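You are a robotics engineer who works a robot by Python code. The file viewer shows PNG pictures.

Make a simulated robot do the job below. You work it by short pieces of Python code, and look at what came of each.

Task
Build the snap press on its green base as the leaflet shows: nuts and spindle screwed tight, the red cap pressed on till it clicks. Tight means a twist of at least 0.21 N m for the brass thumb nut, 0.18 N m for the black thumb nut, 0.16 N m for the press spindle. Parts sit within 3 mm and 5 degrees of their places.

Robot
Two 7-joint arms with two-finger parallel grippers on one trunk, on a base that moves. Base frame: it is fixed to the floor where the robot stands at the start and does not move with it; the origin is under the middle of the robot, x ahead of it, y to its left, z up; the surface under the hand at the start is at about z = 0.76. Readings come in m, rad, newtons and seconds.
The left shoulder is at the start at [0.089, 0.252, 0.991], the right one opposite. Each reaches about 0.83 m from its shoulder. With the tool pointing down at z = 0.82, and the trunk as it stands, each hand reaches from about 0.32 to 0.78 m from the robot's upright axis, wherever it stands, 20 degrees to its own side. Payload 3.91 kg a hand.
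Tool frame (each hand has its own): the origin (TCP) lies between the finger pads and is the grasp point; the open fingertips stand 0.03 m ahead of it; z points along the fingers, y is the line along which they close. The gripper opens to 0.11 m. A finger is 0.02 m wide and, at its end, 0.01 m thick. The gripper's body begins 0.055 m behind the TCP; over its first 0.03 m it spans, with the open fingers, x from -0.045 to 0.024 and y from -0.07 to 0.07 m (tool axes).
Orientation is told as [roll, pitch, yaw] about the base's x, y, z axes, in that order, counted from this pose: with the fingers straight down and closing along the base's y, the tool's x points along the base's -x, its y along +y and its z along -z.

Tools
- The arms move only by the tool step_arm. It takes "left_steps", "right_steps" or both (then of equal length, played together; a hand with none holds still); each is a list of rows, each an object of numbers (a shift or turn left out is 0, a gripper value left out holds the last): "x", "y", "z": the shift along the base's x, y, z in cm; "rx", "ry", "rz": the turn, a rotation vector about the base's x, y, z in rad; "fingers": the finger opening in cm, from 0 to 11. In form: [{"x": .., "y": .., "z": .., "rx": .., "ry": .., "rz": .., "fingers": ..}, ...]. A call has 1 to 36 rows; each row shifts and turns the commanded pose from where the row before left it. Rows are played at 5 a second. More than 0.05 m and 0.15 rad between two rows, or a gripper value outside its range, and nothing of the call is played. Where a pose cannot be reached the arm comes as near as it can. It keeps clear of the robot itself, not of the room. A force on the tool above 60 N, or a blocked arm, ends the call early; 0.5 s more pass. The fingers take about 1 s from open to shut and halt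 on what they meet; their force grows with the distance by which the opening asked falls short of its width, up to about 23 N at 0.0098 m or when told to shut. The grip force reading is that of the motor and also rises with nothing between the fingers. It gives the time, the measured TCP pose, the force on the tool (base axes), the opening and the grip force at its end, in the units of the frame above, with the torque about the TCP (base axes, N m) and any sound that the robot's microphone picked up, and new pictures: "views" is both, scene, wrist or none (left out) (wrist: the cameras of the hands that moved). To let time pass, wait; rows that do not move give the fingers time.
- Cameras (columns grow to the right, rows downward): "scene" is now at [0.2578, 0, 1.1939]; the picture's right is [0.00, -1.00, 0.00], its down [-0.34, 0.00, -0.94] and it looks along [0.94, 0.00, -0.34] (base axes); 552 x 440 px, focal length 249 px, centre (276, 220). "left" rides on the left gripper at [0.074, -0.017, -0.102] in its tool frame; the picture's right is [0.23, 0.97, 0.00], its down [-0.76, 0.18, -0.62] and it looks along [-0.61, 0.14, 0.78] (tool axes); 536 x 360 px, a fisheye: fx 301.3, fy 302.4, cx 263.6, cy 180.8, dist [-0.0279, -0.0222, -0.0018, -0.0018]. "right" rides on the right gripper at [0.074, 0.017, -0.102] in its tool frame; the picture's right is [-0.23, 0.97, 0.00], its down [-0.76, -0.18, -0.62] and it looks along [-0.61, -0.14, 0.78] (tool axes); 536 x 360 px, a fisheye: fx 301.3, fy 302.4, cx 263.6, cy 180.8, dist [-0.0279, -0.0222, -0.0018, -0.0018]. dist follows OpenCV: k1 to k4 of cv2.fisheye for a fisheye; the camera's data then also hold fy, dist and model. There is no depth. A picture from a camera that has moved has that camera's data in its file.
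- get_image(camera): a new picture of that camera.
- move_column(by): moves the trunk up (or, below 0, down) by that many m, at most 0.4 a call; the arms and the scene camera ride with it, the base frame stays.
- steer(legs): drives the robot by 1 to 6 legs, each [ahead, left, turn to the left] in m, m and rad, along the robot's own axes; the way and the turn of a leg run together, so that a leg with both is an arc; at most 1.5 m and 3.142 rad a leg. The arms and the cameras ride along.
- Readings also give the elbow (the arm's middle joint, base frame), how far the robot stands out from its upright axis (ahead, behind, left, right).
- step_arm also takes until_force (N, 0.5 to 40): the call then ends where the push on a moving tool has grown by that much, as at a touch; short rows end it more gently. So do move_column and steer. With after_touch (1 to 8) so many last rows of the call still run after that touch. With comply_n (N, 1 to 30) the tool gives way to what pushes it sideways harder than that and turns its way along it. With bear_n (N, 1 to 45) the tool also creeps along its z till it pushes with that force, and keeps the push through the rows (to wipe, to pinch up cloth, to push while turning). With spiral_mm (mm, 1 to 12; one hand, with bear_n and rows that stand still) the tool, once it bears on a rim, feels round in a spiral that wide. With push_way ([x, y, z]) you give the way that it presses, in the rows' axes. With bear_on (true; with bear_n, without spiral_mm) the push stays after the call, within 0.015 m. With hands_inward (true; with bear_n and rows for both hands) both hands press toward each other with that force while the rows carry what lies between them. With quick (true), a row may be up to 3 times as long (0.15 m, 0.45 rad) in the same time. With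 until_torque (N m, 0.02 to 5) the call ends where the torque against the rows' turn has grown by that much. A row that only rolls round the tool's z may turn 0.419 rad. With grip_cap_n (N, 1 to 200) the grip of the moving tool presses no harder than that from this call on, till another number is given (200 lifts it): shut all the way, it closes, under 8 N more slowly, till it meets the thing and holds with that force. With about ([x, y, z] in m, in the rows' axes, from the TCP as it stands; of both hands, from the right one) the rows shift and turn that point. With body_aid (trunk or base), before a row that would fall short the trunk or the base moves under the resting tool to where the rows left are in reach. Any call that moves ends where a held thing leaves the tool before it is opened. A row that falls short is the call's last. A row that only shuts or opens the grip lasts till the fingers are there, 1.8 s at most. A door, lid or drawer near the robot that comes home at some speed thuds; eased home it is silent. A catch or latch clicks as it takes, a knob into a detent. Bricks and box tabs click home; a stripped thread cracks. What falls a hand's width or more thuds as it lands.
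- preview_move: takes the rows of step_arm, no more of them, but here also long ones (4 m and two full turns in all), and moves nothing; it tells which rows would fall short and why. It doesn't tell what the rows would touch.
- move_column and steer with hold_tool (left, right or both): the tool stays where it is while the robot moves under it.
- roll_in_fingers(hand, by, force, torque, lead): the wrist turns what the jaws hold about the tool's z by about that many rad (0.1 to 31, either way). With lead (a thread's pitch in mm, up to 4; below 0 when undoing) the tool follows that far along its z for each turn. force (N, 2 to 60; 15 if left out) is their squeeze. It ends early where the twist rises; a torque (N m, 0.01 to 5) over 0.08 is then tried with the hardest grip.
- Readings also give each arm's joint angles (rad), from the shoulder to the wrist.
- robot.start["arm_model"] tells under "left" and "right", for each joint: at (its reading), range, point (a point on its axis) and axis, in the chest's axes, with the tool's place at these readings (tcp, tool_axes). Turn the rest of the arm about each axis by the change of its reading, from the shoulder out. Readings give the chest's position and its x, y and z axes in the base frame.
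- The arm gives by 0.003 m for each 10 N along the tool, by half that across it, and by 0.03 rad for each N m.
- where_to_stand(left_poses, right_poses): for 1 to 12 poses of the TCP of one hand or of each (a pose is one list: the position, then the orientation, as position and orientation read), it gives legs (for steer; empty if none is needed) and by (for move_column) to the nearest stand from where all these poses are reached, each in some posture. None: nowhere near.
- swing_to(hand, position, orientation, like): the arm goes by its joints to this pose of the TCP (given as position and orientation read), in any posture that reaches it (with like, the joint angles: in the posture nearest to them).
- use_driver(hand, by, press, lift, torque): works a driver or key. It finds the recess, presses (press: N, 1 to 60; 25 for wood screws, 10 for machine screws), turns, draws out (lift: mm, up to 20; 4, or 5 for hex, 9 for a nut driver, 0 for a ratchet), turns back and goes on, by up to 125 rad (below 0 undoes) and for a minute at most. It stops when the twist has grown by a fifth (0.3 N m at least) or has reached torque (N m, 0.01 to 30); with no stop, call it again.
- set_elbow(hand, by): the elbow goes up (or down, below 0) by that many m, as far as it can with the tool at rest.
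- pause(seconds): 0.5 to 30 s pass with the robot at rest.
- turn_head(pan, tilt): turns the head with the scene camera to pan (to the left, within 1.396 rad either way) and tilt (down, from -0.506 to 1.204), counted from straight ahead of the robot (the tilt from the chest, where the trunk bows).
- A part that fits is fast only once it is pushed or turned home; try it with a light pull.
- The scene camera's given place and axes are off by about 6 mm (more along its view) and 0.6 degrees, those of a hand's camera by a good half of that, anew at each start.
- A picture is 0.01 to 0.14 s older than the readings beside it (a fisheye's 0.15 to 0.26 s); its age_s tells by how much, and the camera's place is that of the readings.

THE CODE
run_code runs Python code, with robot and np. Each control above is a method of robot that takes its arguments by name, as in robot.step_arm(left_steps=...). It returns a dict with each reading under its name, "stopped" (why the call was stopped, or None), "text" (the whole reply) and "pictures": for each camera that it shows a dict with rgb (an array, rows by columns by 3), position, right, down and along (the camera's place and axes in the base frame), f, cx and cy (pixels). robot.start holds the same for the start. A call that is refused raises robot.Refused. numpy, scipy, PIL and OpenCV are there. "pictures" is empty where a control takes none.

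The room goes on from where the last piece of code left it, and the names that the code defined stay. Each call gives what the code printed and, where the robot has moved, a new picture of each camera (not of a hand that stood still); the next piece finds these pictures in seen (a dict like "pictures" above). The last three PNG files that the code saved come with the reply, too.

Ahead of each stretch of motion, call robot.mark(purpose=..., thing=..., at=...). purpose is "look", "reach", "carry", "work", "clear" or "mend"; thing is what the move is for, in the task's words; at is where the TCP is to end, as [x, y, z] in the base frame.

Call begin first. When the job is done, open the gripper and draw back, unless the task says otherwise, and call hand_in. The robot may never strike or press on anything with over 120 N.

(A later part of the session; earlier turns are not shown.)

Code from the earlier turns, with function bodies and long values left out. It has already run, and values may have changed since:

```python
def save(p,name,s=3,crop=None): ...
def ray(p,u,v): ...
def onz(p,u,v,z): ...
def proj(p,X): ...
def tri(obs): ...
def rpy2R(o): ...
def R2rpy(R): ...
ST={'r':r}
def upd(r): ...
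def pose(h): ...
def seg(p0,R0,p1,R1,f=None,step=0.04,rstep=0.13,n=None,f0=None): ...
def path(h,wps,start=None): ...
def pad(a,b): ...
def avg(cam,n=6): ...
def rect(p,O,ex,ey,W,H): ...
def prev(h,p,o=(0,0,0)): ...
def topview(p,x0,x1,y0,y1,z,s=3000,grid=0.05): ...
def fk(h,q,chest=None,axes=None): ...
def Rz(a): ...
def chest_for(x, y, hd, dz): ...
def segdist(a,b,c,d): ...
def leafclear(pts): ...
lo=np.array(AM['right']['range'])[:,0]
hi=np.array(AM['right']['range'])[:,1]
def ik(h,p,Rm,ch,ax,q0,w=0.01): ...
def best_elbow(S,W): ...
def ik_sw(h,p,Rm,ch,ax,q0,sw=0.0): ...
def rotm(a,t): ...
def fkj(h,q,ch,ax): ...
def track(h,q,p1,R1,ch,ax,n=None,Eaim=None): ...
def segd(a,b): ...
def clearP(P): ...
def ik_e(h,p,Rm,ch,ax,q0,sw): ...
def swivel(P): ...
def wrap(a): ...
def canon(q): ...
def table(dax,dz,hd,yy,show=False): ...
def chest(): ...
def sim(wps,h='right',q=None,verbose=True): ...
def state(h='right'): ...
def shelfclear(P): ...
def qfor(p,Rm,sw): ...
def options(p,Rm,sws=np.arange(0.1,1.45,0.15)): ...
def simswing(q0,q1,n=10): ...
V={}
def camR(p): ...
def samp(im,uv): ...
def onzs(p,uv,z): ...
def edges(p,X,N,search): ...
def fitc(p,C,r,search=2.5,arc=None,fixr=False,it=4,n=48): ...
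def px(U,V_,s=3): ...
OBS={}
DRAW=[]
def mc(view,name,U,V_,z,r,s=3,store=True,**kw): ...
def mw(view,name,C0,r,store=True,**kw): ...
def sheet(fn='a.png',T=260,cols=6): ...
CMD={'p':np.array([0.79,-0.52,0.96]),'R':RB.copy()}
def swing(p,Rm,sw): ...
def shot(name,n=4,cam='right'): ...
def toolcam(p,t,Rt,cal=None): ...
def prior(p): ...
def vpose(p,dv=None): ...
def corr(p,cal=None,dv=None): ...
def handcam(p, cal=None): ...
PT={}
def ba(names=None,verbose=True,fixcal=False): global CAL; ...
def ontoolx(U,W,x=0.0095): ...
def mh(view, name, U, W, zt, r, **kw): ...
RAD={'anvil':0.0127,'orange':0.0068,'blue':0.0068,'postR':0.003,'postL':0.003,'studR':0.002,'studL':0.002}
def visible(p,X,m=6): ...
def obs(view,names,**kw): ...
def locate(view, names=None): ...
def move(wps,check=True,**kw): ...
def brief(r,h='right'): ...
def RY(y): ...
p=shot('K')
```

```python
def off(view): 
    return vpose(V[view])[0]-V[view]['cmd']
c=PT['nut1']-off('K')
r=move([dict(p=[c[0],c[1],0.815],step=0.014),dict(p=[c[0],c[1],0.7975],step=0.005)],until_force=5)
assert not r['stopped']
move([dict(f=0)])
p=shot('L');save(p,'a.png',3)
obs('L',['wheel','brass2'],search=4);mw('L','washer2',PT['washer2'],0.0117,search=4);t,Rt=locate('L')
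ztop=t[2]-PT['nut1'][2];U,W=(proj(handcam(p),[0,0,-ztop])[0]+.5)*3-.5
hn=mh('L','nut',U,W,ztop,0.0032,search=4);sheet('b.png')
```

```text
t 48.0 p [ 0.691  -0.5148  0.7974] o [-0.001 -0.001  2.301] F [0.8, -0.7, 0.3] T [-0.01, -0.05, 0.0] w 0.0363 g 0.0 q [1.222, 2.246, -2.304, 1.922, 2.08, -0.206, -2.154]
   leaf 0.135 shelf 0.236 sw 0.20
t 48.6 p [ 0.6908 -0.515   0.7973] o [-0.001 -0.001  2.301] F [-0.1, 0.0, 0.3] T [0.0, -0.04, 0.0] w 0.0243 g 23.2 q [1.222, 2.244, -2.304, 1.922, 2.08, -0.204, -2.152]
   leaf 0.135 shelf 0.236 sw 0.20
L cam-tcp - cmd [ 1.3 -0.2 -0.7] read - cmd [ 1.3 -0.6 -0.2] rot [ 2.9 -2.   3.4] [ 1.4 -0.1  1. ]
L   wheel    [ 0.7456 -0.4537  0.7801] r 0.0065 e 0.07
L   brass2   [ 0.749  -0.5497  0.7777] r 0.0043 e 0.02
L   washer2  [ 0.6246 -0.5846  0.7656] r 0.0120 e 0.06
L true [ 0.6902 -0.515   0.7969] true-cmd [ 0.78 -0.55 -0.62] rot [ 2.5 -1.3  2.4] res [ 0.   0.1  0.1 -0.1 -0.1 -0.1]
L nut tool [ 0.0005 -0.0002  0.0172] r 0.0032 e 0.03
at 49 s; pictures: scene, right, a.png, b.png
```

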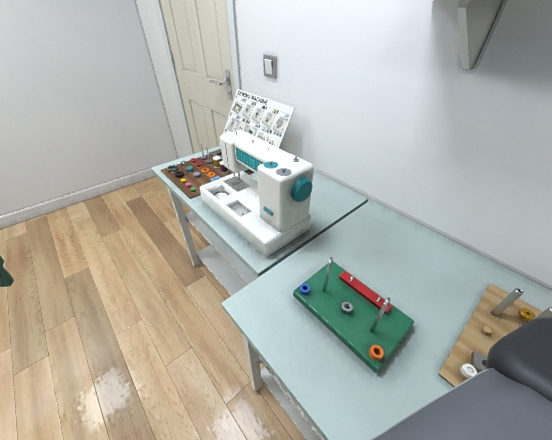

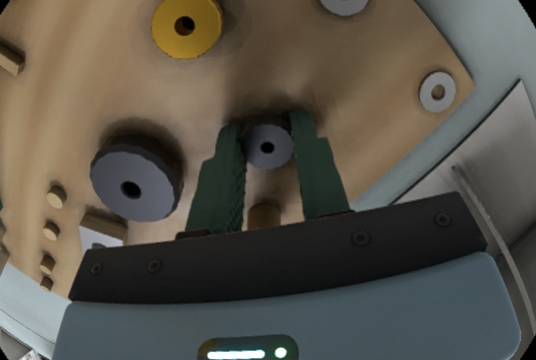

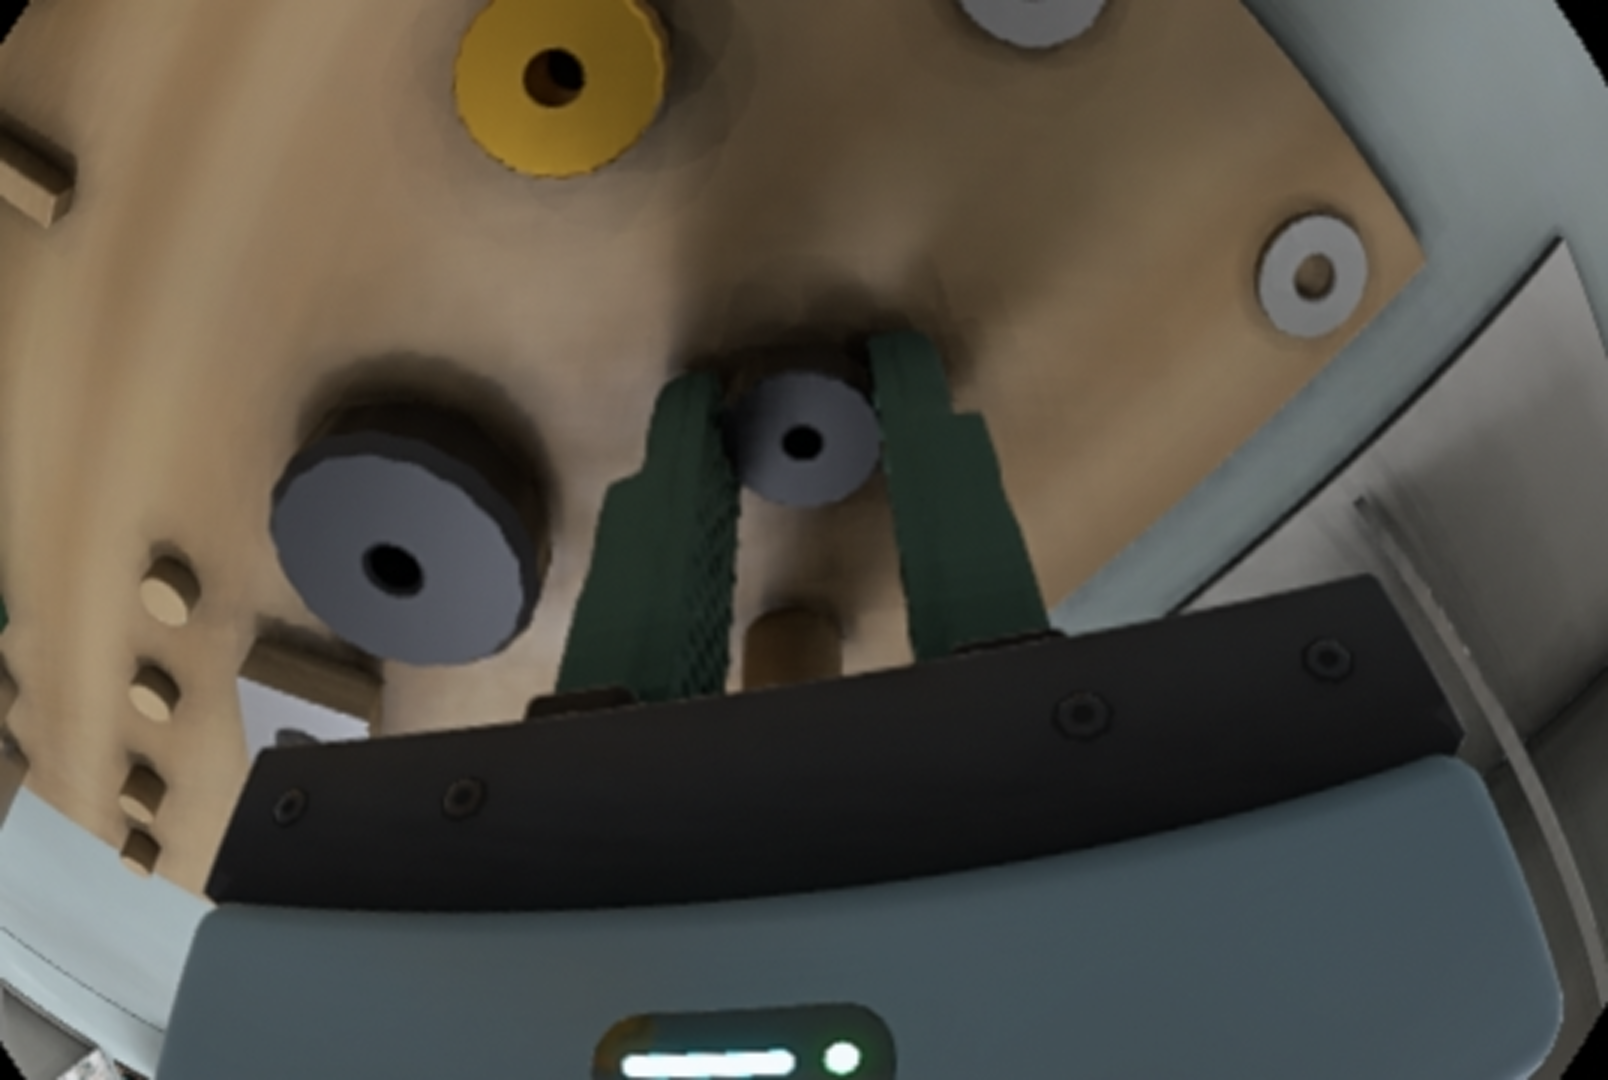

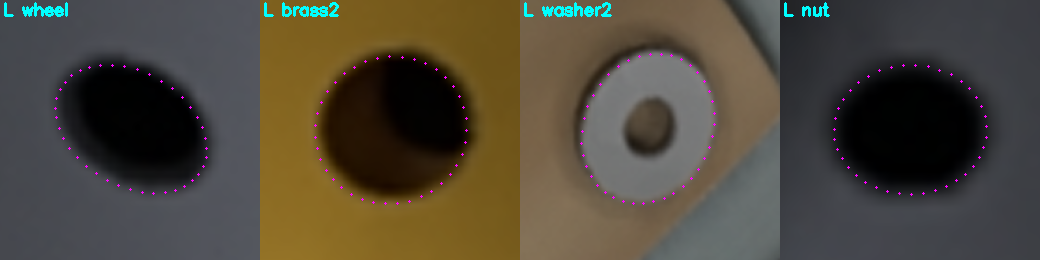

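```python
CYL={'postR':(0.6462,-0.0251,0.004,0.9165),'postL':(0.6656,0.1138,0.004,0.9165),'slv1':(0.897,-0.2376,0.007,0.866),'slv2':(0.889,-0.297,0.007,0.866),'spindle':(0.6635,-0.4618,0.004,0.845),'spindleH':(0.6635,-0.4618,0.013,0.822),'spr1':(0.874,-0.548,0.014,0.813),'spr2':(0.9165,-0.613,0.014,0.813),'updie':(0.672,-0.373,0.012,0.805)}
HELD=[]
def boxes(w):
    B=[('body',(-0.045,-max(0.057,w/2+0.016),-0.085),(0.024,max(0.057,w/2+0.016),-0.055)),('wrist',(-0.05,-0.057,-0.24),(0.05,0.057,-0.085)),('cam',(0.05,-0.012,-0.135),(0.102,0.045,-0.083))]
    for s in(-1,1):
        B.append(('finger',(-0.01,min(s*w/2,s*(w/2+0.011)),0.003),(0.01,max(s*w/2,s*(w/2+0.011)),0.03)));B.append(('finger',(-0.011,min(s*w/2,s*(w/2+0.015)),-0.055),(0.011,max(s*w/2,s*(w/2+0.015)),0.003)))
    return B+HELD
def handclear(p,Rm,w,skip=()):
    best=(9,'')
    for k,(x,y,r_,zt) in CYL.items():
        if k in skip: continue
        zs=np.arange(zt,0.765,-0.004);X=(np.stack([0*zs+x,0*zs+y,zs],1)-p)@Rm
        for n,a,b in boxes(w):
            D=np.maximum(np.maximum(np.array(a)-X,X-np.array(b)),0);dh=np.hypot(D[:,0],D[:,1]);d=np.where(D[:,2]>0,np.hypot(np.maximum(dh-r_,0),D[:,2]),dh-r_).min()
            if d<best[0]:best=(round(float(d),4),k+'/'+n)
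    return best
def swingcheck(q0,q,w,skip=()):
    ch,ax=chest();zs=[];cl=[];hc=[]
    for t in np.linspace(0,1,30):
        a,b,P,A,J=fkj('right',q0*(1-t)+q*t,ch,ax);zs.append(a[2]);cl.append(clearP(P));hc.append(handclear(a,b,w,skip))
    return min(cl),min(zs)-min(zs[0],zs[-1]),min(hc)
def swing(p,Rm,sw,dry=False,mh_=0.015):
    q,P=qfor(p,Rm,sw);m=np.minimum(q-lo,hi-q);assert m.min()>0,(q,m)
    cl,dz,hc=swingcheck(np.array(ST['r']['right_joint angles']),q,ST['r']['right_width']);print('swing leaf %.3f sink %.3f'%(cl,dz),hc,q.round(2))
    if dry:return
    assert cl>0.075 and dz>-0.02 and hc[0]>mh_
    r=upd(robot.swing_to(hand='right',position=[float(x) for x in p],orientation=[float(x) for x in R2rpy(Rm)],like=[float(x) for x in q]))
    CMD['p'],CMD['R']=np.array(p,float),Rm.copy()
    brief(r,'right');state();return r
HELD[:]=[('nut',(-0.013,-0.013,0.017),(0.013,0.013,0.034))]
for y in np.arange(1.4,5.1,0.3):print('%.1f'%y,handclear(np.array([0.7237,-0.0057,0.827]),RY(y),0.033),handclear(np.array([0.7344,0.0737,0.827]),RY(y-0.75),0.033))
robot.mark(purpose="carry",thing="black thumb nut",at=[0.7237,-0.0057,0.84])
move([dict(p=[CMD['p'][0],CMD['p'][1],0.825],step=0.015),dict(p=[0.725,-0.52,0.895])])
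swing([0.735,-0.007,0.90],RY(3.5),0.85)
p=shot('M');save(p,'a.png',3)
```

```text
1.4 (0.0121, 'postR/wrist') (0.0126, 'postL/wrist')
1.7 (0.0184, 'postR/wrist') (0.0183, 'postL/wrist')
2.0 (0.0175, 'postR/body') (0.0169, 'postL/body')
2.3 (0.0097, 'postR/body') (0.0086, 'postL/body')
2.6 (0.0024, 'postR/wrist') (0.0035, 'postL/wrist')
2.9 (0.0166, 'postR/wrist') (0.0172, 'postL/wrist')
3.2 (0.0245, 'postR/wrist') (0.0246, 'postL/wrist')
3.5 (0.0254, 'postR/wrist') (0.0249, 'postL/wrist')
3.8 (0.0192, 'postR/wrist') (0.0182, 'postL/wrist')
4.1 (0.0064, 'postR/wrist') (0.005, 'postL/wrist')
4.4 (0.0068, 'postR/wrist') (0.0075, 'postL/body')
4.7 (0.0163, 'postR/wrist') (0.0165, 'postL/wrist')
5.0 (0.0188, 'postR/body') (0.0185, 'postL/wrist')
t 50.0 p [ 0.7261 -0.5196  0.8952] o [-0.001 -0.002  2.301] F [1.2, 0.8, -0.2] T [-0.01, 0.02, -0.03] w 0.0242 g 23.1 q [1.166, 2.487, -2.021, 1.939, 2.171, -0.538, -2.258]
   leaf 0.185 shelf 0.245 sw 0.45
swing leaf 0.182 sink 0.000 (0.0559, 'postR/body') [-0.28  2.14  0.15  2.02  1.75 -0.85 -1.76]
t 54.7 p [ 0.7346 -0.0077  0.9005] o [-0.002 -0.004 -2.785] F [-0.8, -0.5, -0.4] T [0.03, 0.0, 0.01] w 0.0242 g 23.2 q [-0.302, 2.136, 0.154, 2.014, 1.756, -0.84, -1.768]
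   leaf 0.184 shelf 0.145 sw 0.85
M cam-tcp - cmd [ 1.4 -1.4 -1.2] read - cmd [-0.4 -0.7  0.5] rot [ 1.4  3.3 -1. ] [ 0.5  4.4 -1.8]
at 55 s; pictures: scene, right, a.png
```

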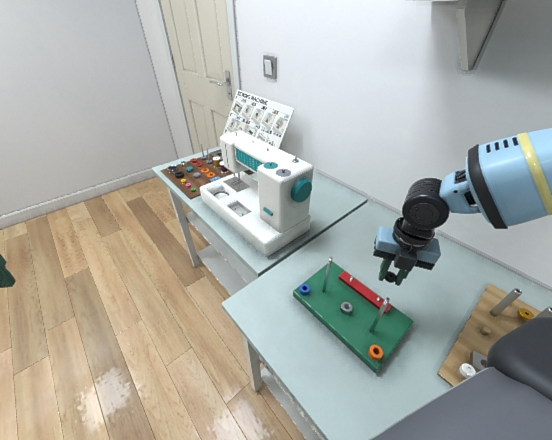

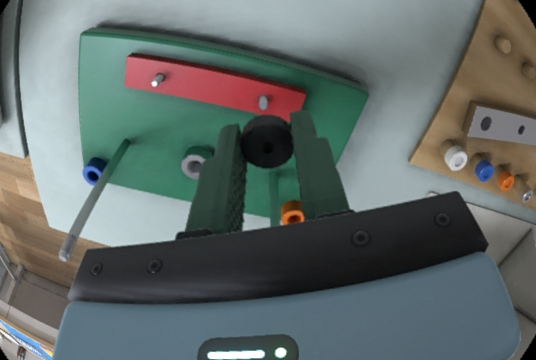

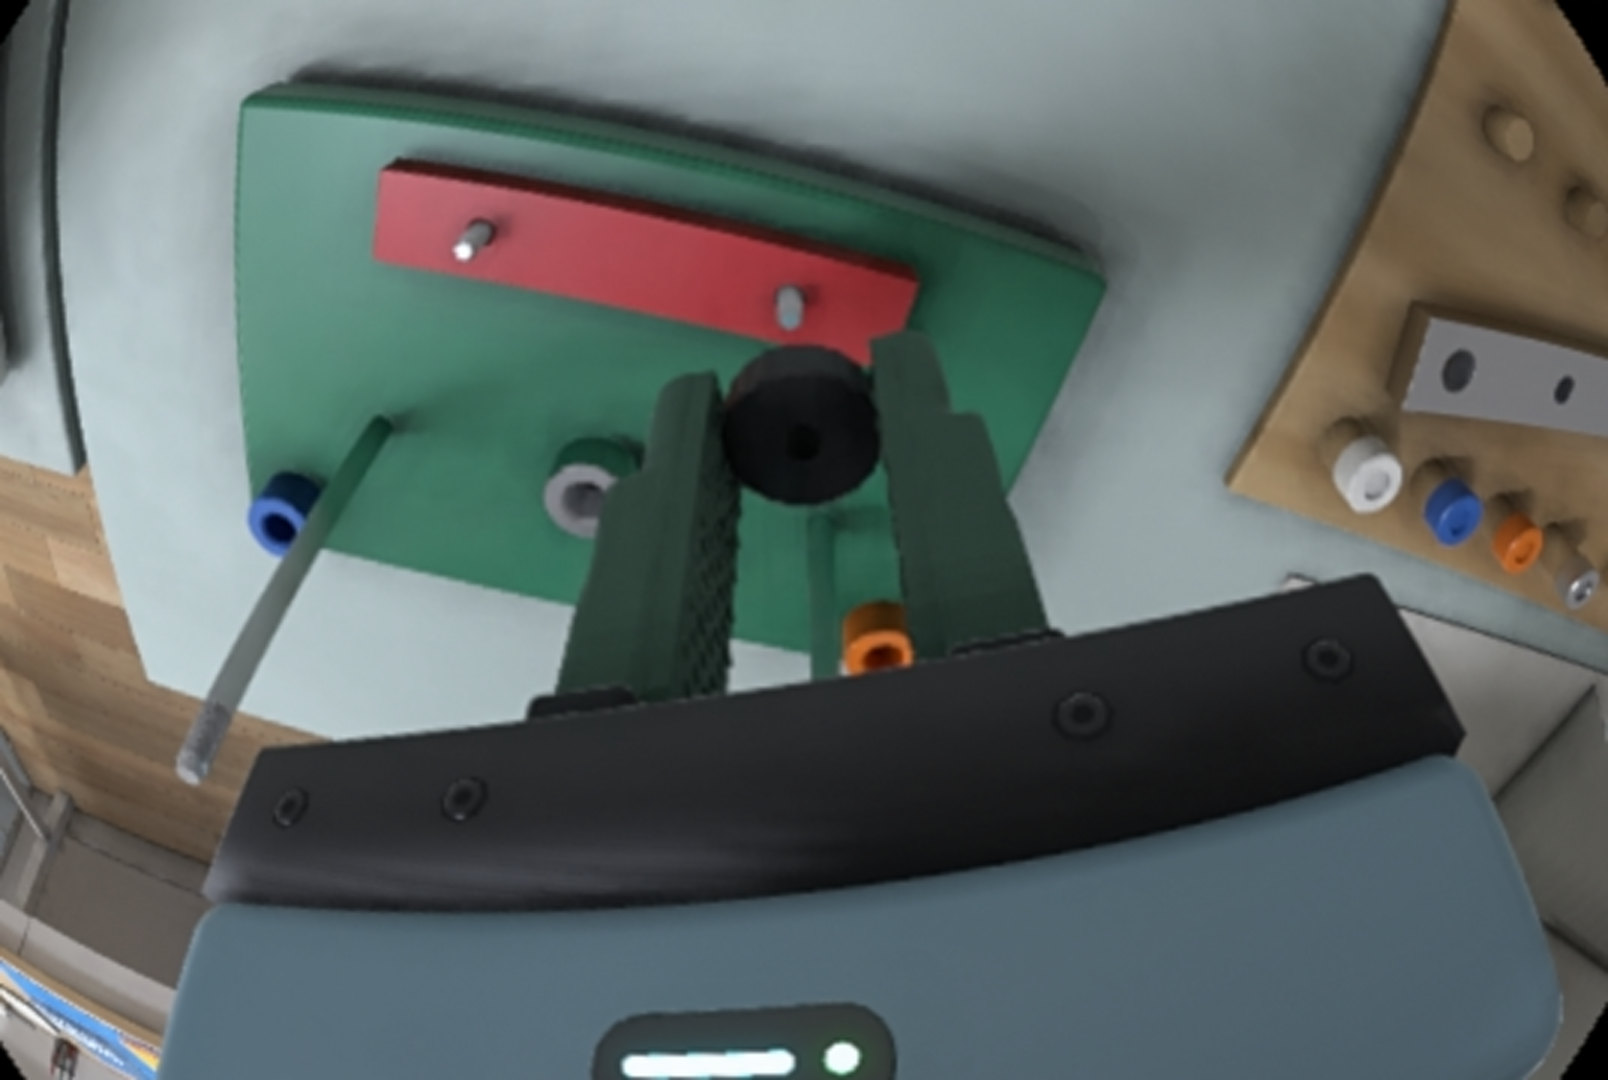

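```python
mc('M','studL',463,251,0.8085,0.002,search=1.5);mc('M','studR',790,319,0.8085,0.002,search=1.2);mc('M','blue',281,524,0.798,0.0068,arc=[(0.3,3.8)],fixr=True);mc('M','postL',190,772,0.9165,0.003,search=1.5)
mc('M','ram3',1458,371,0.778,0.008);mc('M','ram2',1564,388,0.778,0.006);mc('M','dw',1372,484,0.80,0.012,search=1.5);mc('M','db',1455,520,0.80,0.012,search=1.5);mc('M','do',1522,549,0.80,0.012,search=1.5);mc('M','updie',1581,588,0.802,0.011,search=1.5)
sheet('b.png');ba()
Sx=avg('scene',6);save(Sx,'a.png',9,crop=(340,160,480,320))
```

```text
M   studL    [0.7333 0.0725 0.8085] r 0.0020 e 0.06
M   studR    [ 0.7227 -0.0067  0.8085] r 0.0025 e 0.12
M   blue     [0.631  0.1504 0.798 ] r 0.0068 e 0.20
M   postL    [0.6643 0.1124 0.9165] r 0.0030 e 0.09
M   ram3     [ 0.7377 -0.2387  0.778 ] r 0.0085 e 0.10
M   ram2     [ 0.747  -0.3082  0.778 ] r 0.0061 e 0.13
M   dw       [ 0.6981 -0.2014  0.8   ] r 0.0115 e 0.19
M   db       [ 0.6908 -0.2539  0.8   ] r 0.0113 e 0.22
M   do       [ 0.6828 -0.306   0.8   ] r 0.0117 e 0.42
M   updie    [ 0.6711 -0.3697  0.802 ] r 0.0101 e 0.44
cal [-3.96  2.15 -4.37  1.89 -1.6  -1.99] sd [1.64 1.31 1.15 0.37 0.28 0.46] a 0.0096 cost 90.6 n 126
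  A [-0.8  1.   0.9 -0.7 -0.6 -0.1] rms 0.11 []
  B [ 1.1  0.4 -0.2 -0.2  0.8  0.3] rms 0.09 []
  C [ 1.3 -0.3 -0.9  0.1 -0.3  0.7] rms 0.19 []
  D [-0.4  0.4  0.5 -1.1  0.2 -0.9] rms 0.15 []
  E [-0.3 -0.2  0.4 -0.8 -0.1 -0.6] rms 0.13 []
  F [ 0.2 -0.2 -0.3  1.  -0.6  0.1] rms 0.10 []
  G [-0.   0.2  0.1 -0.6 -0.2  0.1] rms 0.07 []
  H [-0.  -0.2  0.1  0.4 -0.2 -0.3] rms 0.05 []
  I [-0.  -0.  -0.  -0.3  0.4 -0.3] rms 0.11 []
  J [-0.9 -0.9  0.7  0.8  0.  -0. ] rms 0.10 []
  K [ 0.7 -0.5 -0.5  0.9  0.5  1.1] rms 0.08 []
  L [ 0.1 -0.1  0.1 -0.1 -0.3 -0.1] rms 0.03 []
  M [ 0.  -0.2 -0.3  0.6  0.4  0.2] rms 0.10 []
  R4 [ 0.3 -0.1 -0.2  0.2  0.9 -0.9] rms 0.18 []
  Ra [-1.  -0.3 -0.4  1.1  0.5 -0.9] rms 0.12 []
  ft [[-0.0, -0.2], [0.8, 1.1], [-1.0, 0.8], [-0.5, 0.1], [2.0, -0.4], [-1.4, 0.7]]
  orange   [ 0.6038 -0.053   0.7988] [0.5 0.5 0.9] 4
  anvil    [0.6557 0.0436 0.7987] [0.4 0.6 1. ] 7
  blue     [0.6321 0.1508 0.7988] [0.6 0.8 0.9] 6
  postR    [ 0.646  -0.0257  0.9173] [0.4 0.4 0.6] 2
  studR    [ 0.7236 -0.0063  0.8091] [0.3 0.4 0.8] 5
  studL    [0.7342 0.073  0.8091] [0.4 0.6 0.8] 3
  brass1   [ 0.9388 -0.2965  0.7795] [0.7 0.8 0.9] 2
  slv1     [ 0.8969 -0.238   0.8658] [0.6 0.7 0.8] 2
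  redh1    [ 0.8174 -0.4994  0.7757] [0.4 0.4 1. ] 4
  redh2    [ 0.8284 -0.4198  0.7757] [0.4 0.7 1. ] 4
  grn1     [ 0.8651 -0.4934  0.7826] [0.5 0.5 1.1] 2
  grn2     [ 0.8735 -0.4252  0.7826] [0.5 0.7 1.1] 2
  grn3     [ 0.882  -0.357   0.7825] [0.6 0.9 1.1] 3
  wheel    [ 0.7455 -0.4546  0.7808] [0.3 0.5 0.8] 6
  brass2   [ 0.7489 -0.5504  0.7787] [0.3 0.4 1.4] 5
  nut1     [ 0.6913 -0.5152  0.7807] [0.7 0.9 2.3] 3
  ram1     [ 0.7578 -0.3765  0.7786] [0.3 0.5 0.7] 5
  ram2     [ 0.7484 -0.3071  0.7787] [0.4 0.6 0.7] 4
  spr1     [ 0.8736 -0.5488  0.8123] [0.6 0.4 1. ] 4
  spr2     [ 0.9164 -0.6133  0.8123] [0.8 0.6 1.1] 2
  peg4     [ 0.8035 -0.402   0.7729] [0.7 2.2 3. ] 2
  peg3     [ 0.8104 -0.3536  0.7742] [0.8 2.8 3. ] 2
  spindle  [ 0.6631 -0.4622  0.8438] [0.6 0.7 1. ] 3
  updie    [ 0.6709 -0.3718  0.8011] [0.5 0.7 0.8] 2
  ram3     [ 0.7389 -0.2375  0.779 ] [0.5 0.8 0.9] 2
  postL    [0.6653 0.1127 0.9173] [0.5 0.7 0.6] 2
  washer2  [ 0.6256 -0.5851  0.7672] [1.3 0.4 2.1] 3
  g1       [ 0.9098 -0.4965  0.7858] [2.4 1.  2.7] 2
at 55 s; pictures: b.png, a.png
```

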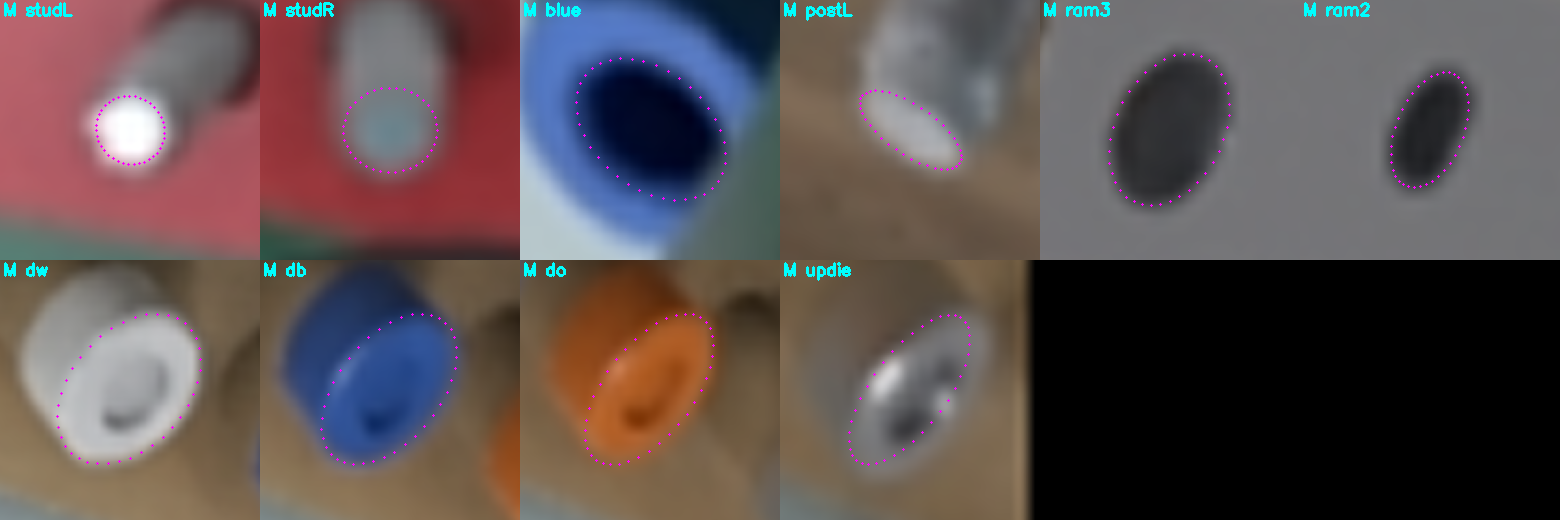

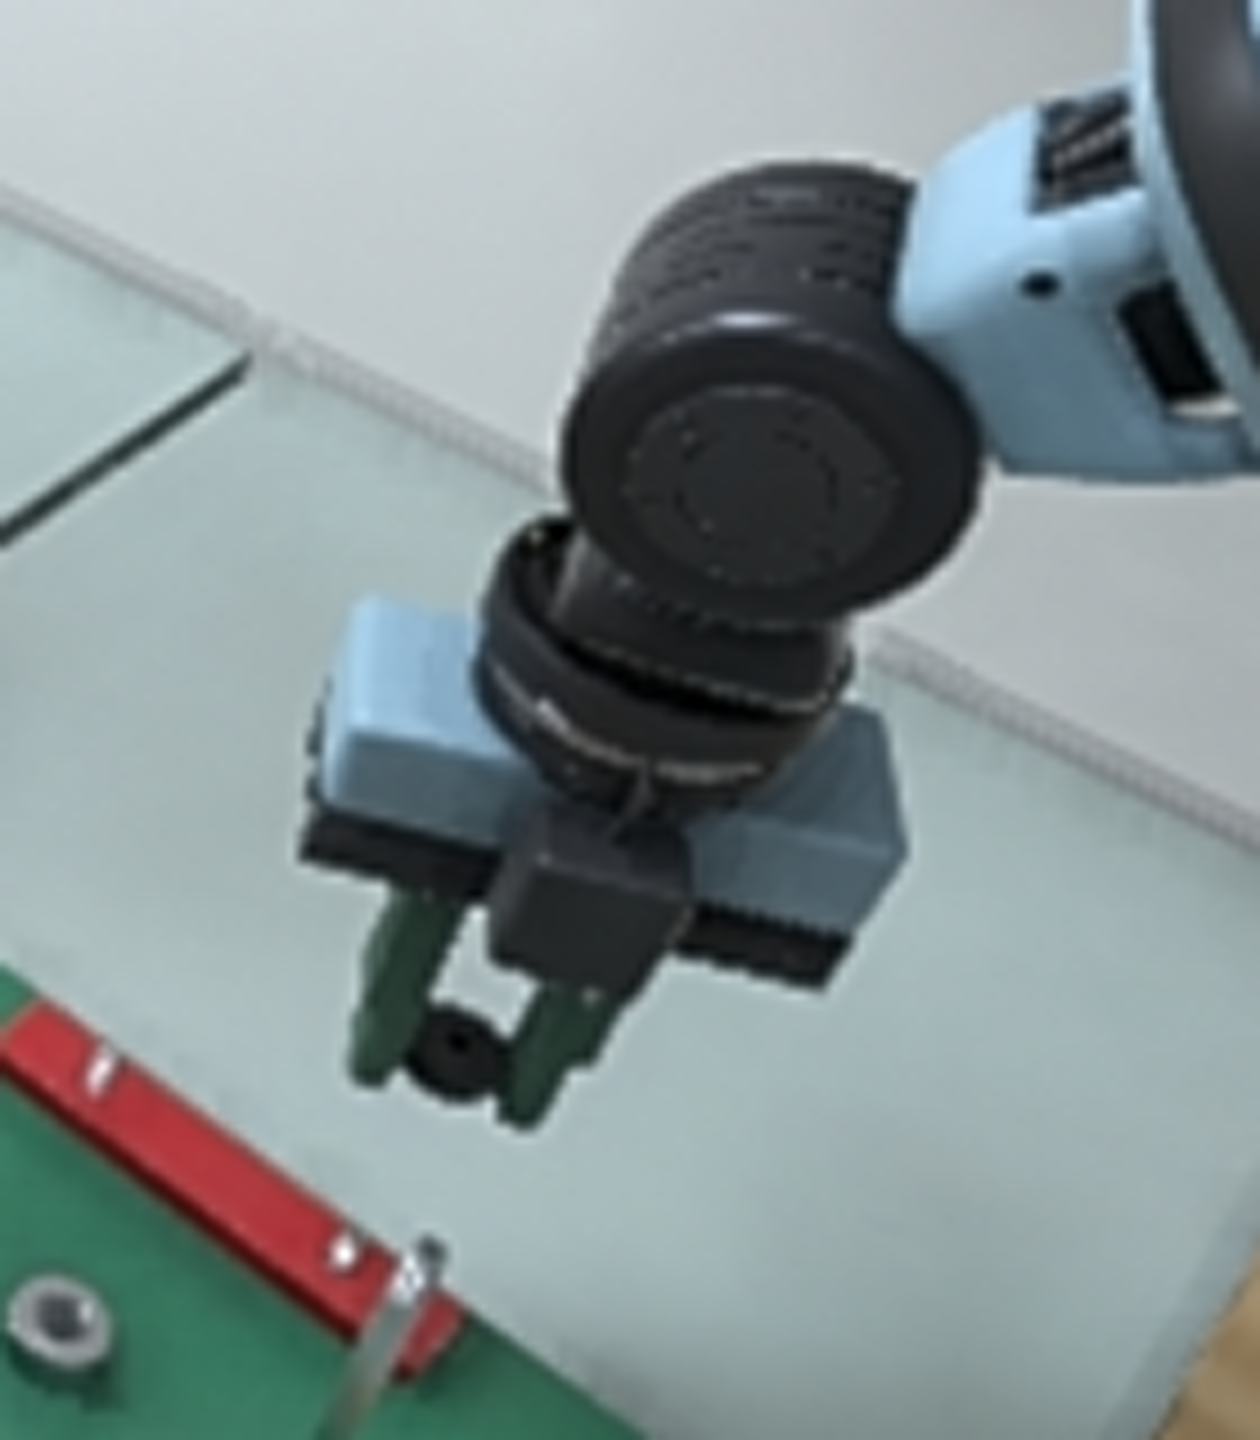

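```python
def boxes(w):
    hw=max(0.057,w/2+0.016)
    B=[('body',(-0.024,-hw,-0.095),(0.024,hw,-0.055)),('motor',(-0.046,-0.02,-0.10),(-0.024,0.02,-0.055)),('wrist',(-0.04,-0.04,-0.24),(0.04,0.04,-0.09)),('cam',(0.05,-0.012,-0.135),(0.102,0.045,-0.083))]
    for s in(-1,1):
        B.append(('finger',(-0.01,min(s*w/2,s*(w/2+0.011)),0.003),(0.01,max(s*w/2,s*(w/2+0.011)),0.03)));B.append(('finger',(-0.011,min(s*w/2,s*(w/2+0.015)),-0.055),(0.011,max(s*w/2,s*(w/2+0.015)),0.003)))
    return B+HELD
print([(round(y,1),handclear(np.array([0.7237,-0.0057,0.827]),RY(y),0.033)[0]) for y in np.arange(0.8,5.6,0.3)])
t,Rt=vpose(V['L']);ztop=t[2]-PT['nut1'][2];print(ztop)
hn=mh('L','nut',802,441,ztop,0.0032);hn2=mh('M','nut',802,441,ztop,0.0032,search=1.5);DRAW.clear()
R1=RY(3.9);c=PT['studR']-R1@hn-off('M')
move([dict(p=[c[0],c[1],0.87],R=R1,rstep=0.1),dict(p=[c[0],c[1],0.850],step=0.01)])
p=shot('N');save(p,'a.png',3)
obs('N',['studL','anvil','blue'],search=2);sheet('b.png');t,Rt=locate('N')
print(((t+Rt@(hn+[0,0,0.0165])-PT['studR'])*1000).round(2))
```

```text
[(np.float64(0.8), -0.004), (np.float64(1.1), 0.0113), (np.float64(1.4), 0.0141), (np.float64(1.7), 0.0184), (np.float64(2.0), 0.0175), (np.float64(2.3), 0.015), (np.float64(2.6), 0.0193), (np.float64(2.9), 0.0261), (np.float64(3.2), 0.0285), (np.float64(3.5), 0.0294), (np.float64(3.8), 0.0257), (np.float64(4.1), 0.0198), (np.float64(4.4), 0.0172), (np.float64(4.7), 0.0163), (np.float64(5.0), 0.0188), (np.float64(5.3), 0.0145)]
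0.016444984719224065
L nut tool [ 0.001  -0.0001  0.0164] r 0.0032 e 0.03
M nut tool [ 0.0009 -0.0001  0.0164] r 0.0031 e 0.17
t 56.5 p [ 0.7211 -0.0065  0.8487] o [ 0.001 -0.003 -2.386] F [0.1, 0.2, -0.2] T [0.0, -0.03, -0.04] w 0.0242 g 23.1 q [-0.504, 2.164, 0.222, 1.998, 1.632, -0.737, -2.044]
   leaf 0.178 shelf 0.158 sw 0.79
N cam-tcp - cmd [ 0.2 -0.4 -2.3] read - cmd [-0.9  0.2 -1.3] rot [ 0.8  2.  -3.6] [-2.8  1.5 -2.8]
N   studL    [0.7344 0.0719 0.8091] r 0.0021 e 0.04
N   anvil    [0.6564 0.043  0.7987] r 0.0128 e 0.17
N   blue     [0.6335 0.149  0.7988] r 0.0063 e 0.13
N true [ 0.7219 -0.0061  0.8498] true-cmd [-0.09  0.6  -0.21] rot [-0.3  2.1 -2.8] res [ 0.2  0.  -0.2  0.2 -0.1 -0.2]
[-1.04  0.87  7.79]
at 56 s; pictures: scene, right, a.png, b.png
```

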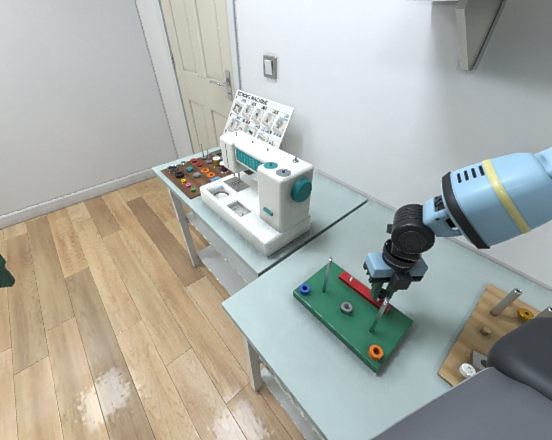

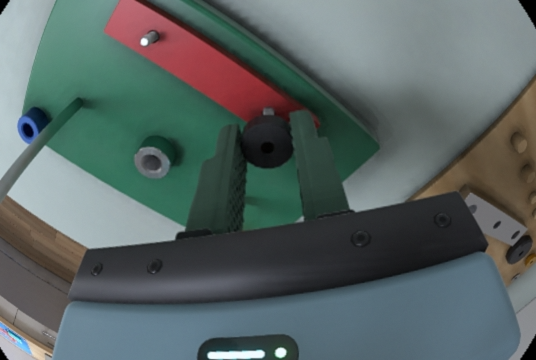

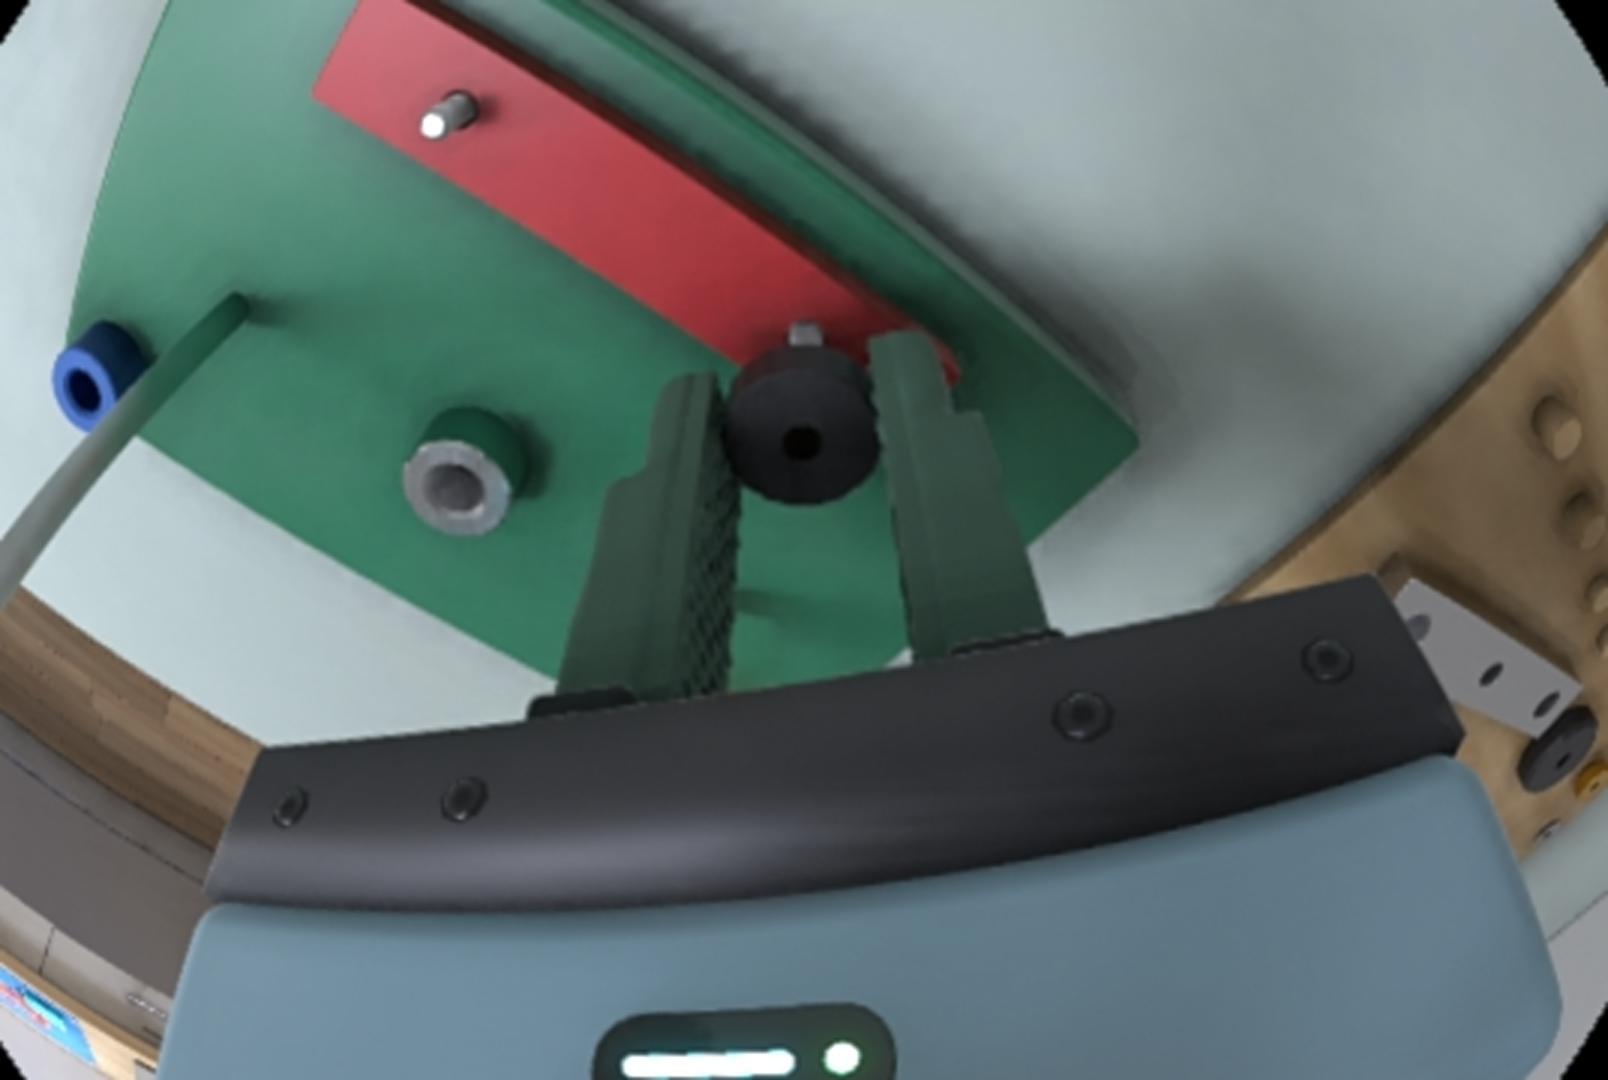

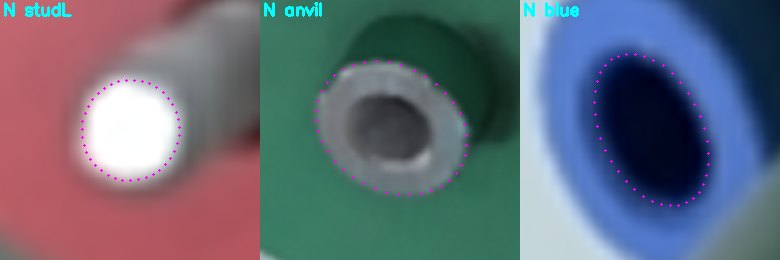

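```python
p0=CMD['p']+[0.001,-0.00085,0]
r=move([dict(p=p0+[0,0,-0.003]),dict(p=[p0[0],p0[1],0.824],step=0.003)],until_force=3)
p=shot('O');save(p,'a.png',3)
obs('O',['studL','anvil'],search=2);DRAW.clear();t,Rt=locate('O')
print(((t+Rt@(hn+[0,0,0.0165])-PT['studR'])*1000).round(2))
```

```text
t 58.5 p [ 0.7221 -0.008   0.8324] o [-0.001 -0.003 -2.386] F [-0.3, 0.1, 0.3] T [0.02, 0.07, 0.04] w 0.0242 g 23.3 q [-0.571, 2.175, 0.234, 1.972, 1.606, -0.696, -2.028] stopped in row 8 (right hand): the force on the tool changed by as much as was asked; the commanded pose now lies on the row's line, as far along as the tool got
   leaf 0.175 shelf 0.164 sw 0.76
O cam-tcp - cmd [ 0.  -0.3 -0.3] read - cmd [-0.9 -0.4  0. ] rot [ 2.   4.  -2.6] [-1.3  2.9 -2.8]
O   studL    [0.7335 0.0723 0.8091] r 0.0021 e 0.02
O   anvil    [0.6543 0.0428 0.7987] r 0.0131 e 0.12
O true [ 0.7232 -0.0069  0.8317] true-cmd [ 0.2   0.65 -0.71] rot [ 0.3  3.  -2.8] res [ 0.1 -0.3 -0.1  0. ]
[  0.21   0.09 -10.32]
at 59 s; pictures: scene, right, a.png
```

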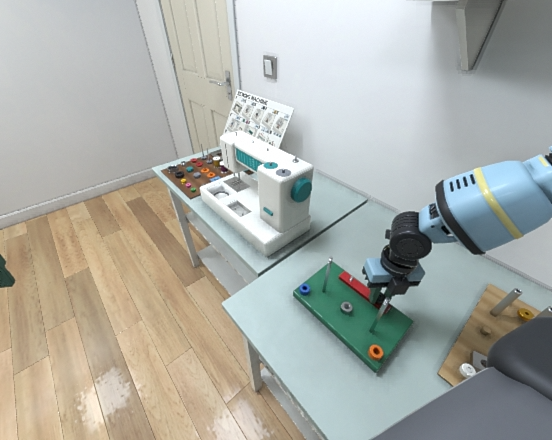

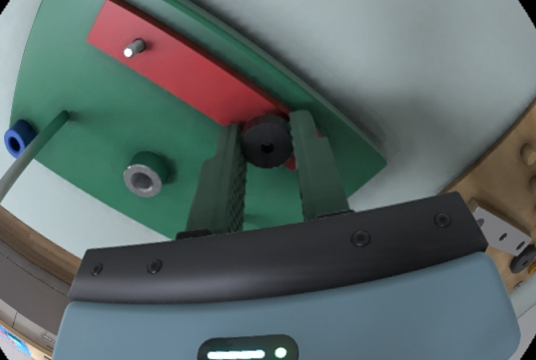

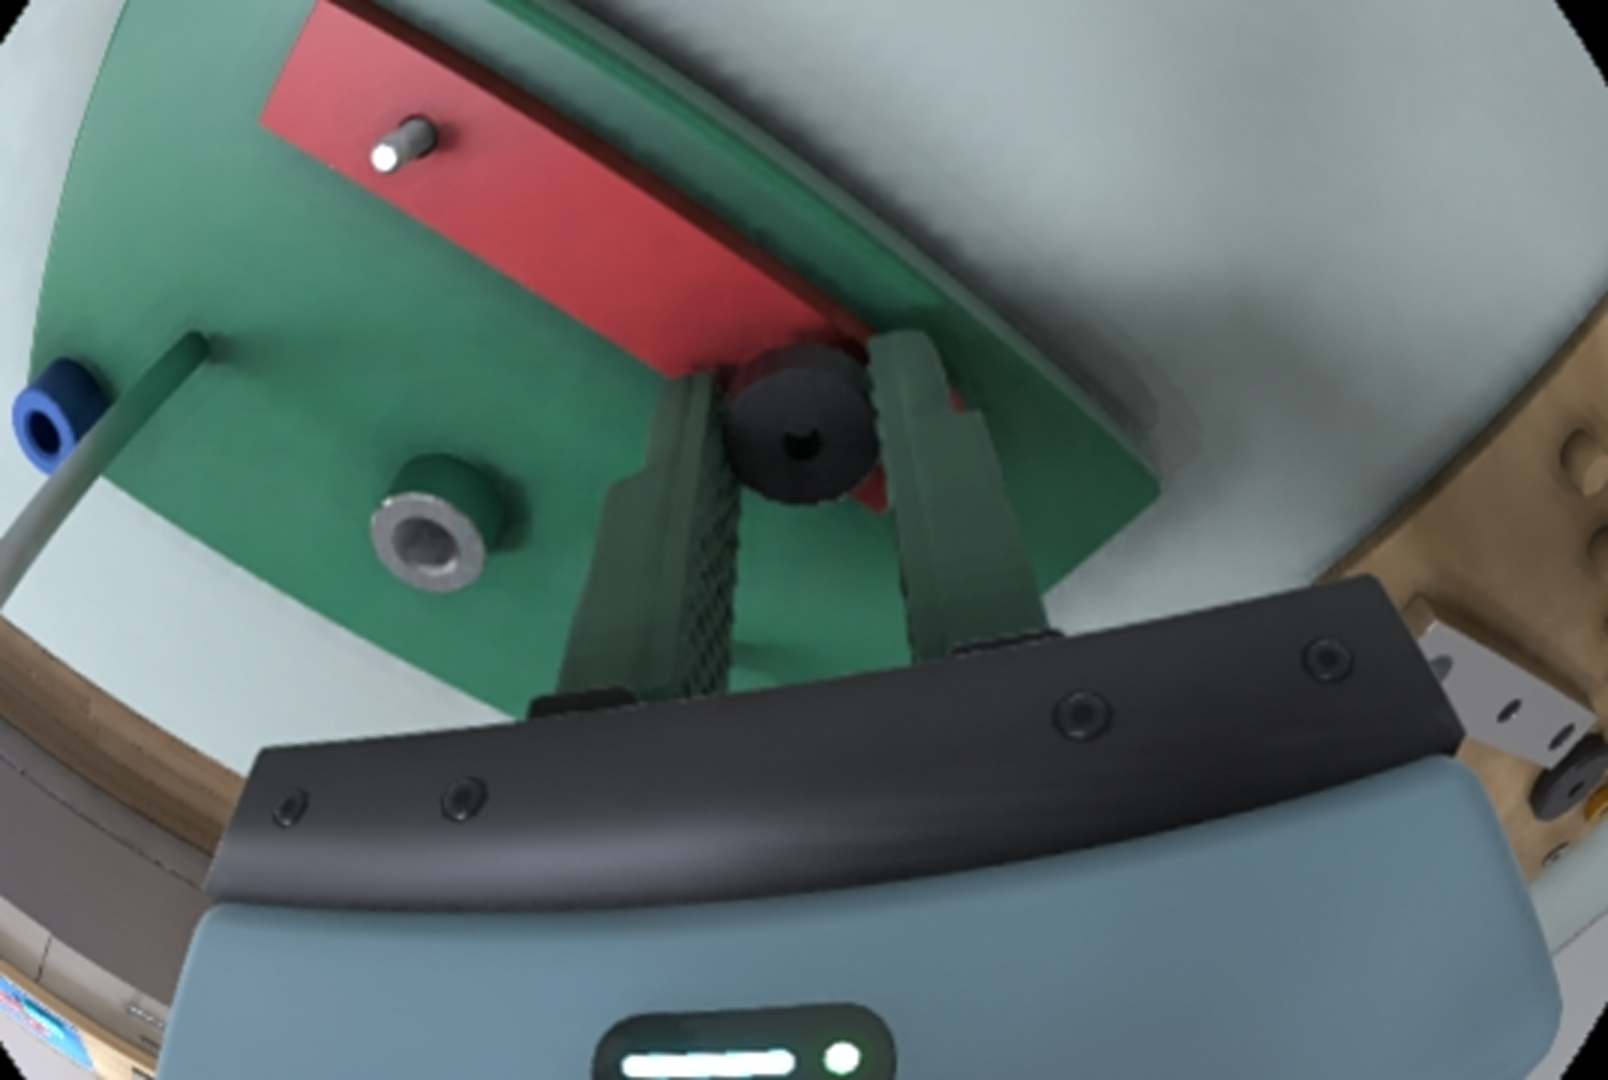

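```python
def turn(by,ht,step=0.3,dz=0.0,**kw):
    # clockwise from above for by>0, about the held part's axis (tool offset ht)
    n=int(np.ceil(abs(by)/step));rows=[{'rz':float(-by/n),'z':float(100*dz/n)} for i in range(n)]
    ab=CMD['R']@np.array([ht[0],ht[1],0]);ax_=CMD['p']+ab
    y0=R2rpy(CMD['R'])[2]
    r=upd(robot.step_arm(right_steps=rows,about=[float(x) for x in ab],**kw))
    CMD['R']=RY(r['right_orientation'][2]) if r['stopped'] else RY(y0-by)
    CMD['p']=ax_-CMD['R']@np.array([ht[0],ht[1],0]);CMD['p'][2]=r['right_position'][2] if ('bear_n' in kw or r['stopped']) else ax_[2]+dz
    brief(r);return r
robot.mark(purpose="work",thing="black thumb nut",at=[0.7236,-0.0063,0.828])
r=turn(2.4,hn,bear_n=4,until_torque=0.15)
p=shot('P');save(p,'a.png',3)
obs('P',['studL','anvil'],search=2);sheet('b.png');t,Rt=locate('P')
print(((t+Rt@(hn+[0,0,0.0165])-PT['studR'])*1000).round(2))
```

```text
t 60.6 p [ 0.7232 -0.0052  0.8305] o [-0.003 -0.002  1.494] F [2.0, -1.1, 2.7] T [-0.03, 0.03, 0.0] w 0.0242 g 22.8 q [-0.571, 2.192, 0.225, 1.969, 1.609, -0.681, 0.377]
P cam-tcp - cmd [ 0.2  1.3 -0.4] read - cmd [-0.4  0.6  0. ] rot [ 2.3 -3.3 -3.5] [ 1.8 -3.1 -6. ]
P studL not visible
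P   anvil    [0.6576 0.0459 0.7987] r 0.0127 e 0.09
P true [ 0.7216 -0.0066  0.8298] true-cmd [-2.07 -0.79 -0.69] rot [ 1.8 -3.2 -4.2] res [ 0.2 -0.3]
[ -1.86  -1.3  -12.19]
at 61 s; pictures: scene, right, a.png, b.png
```

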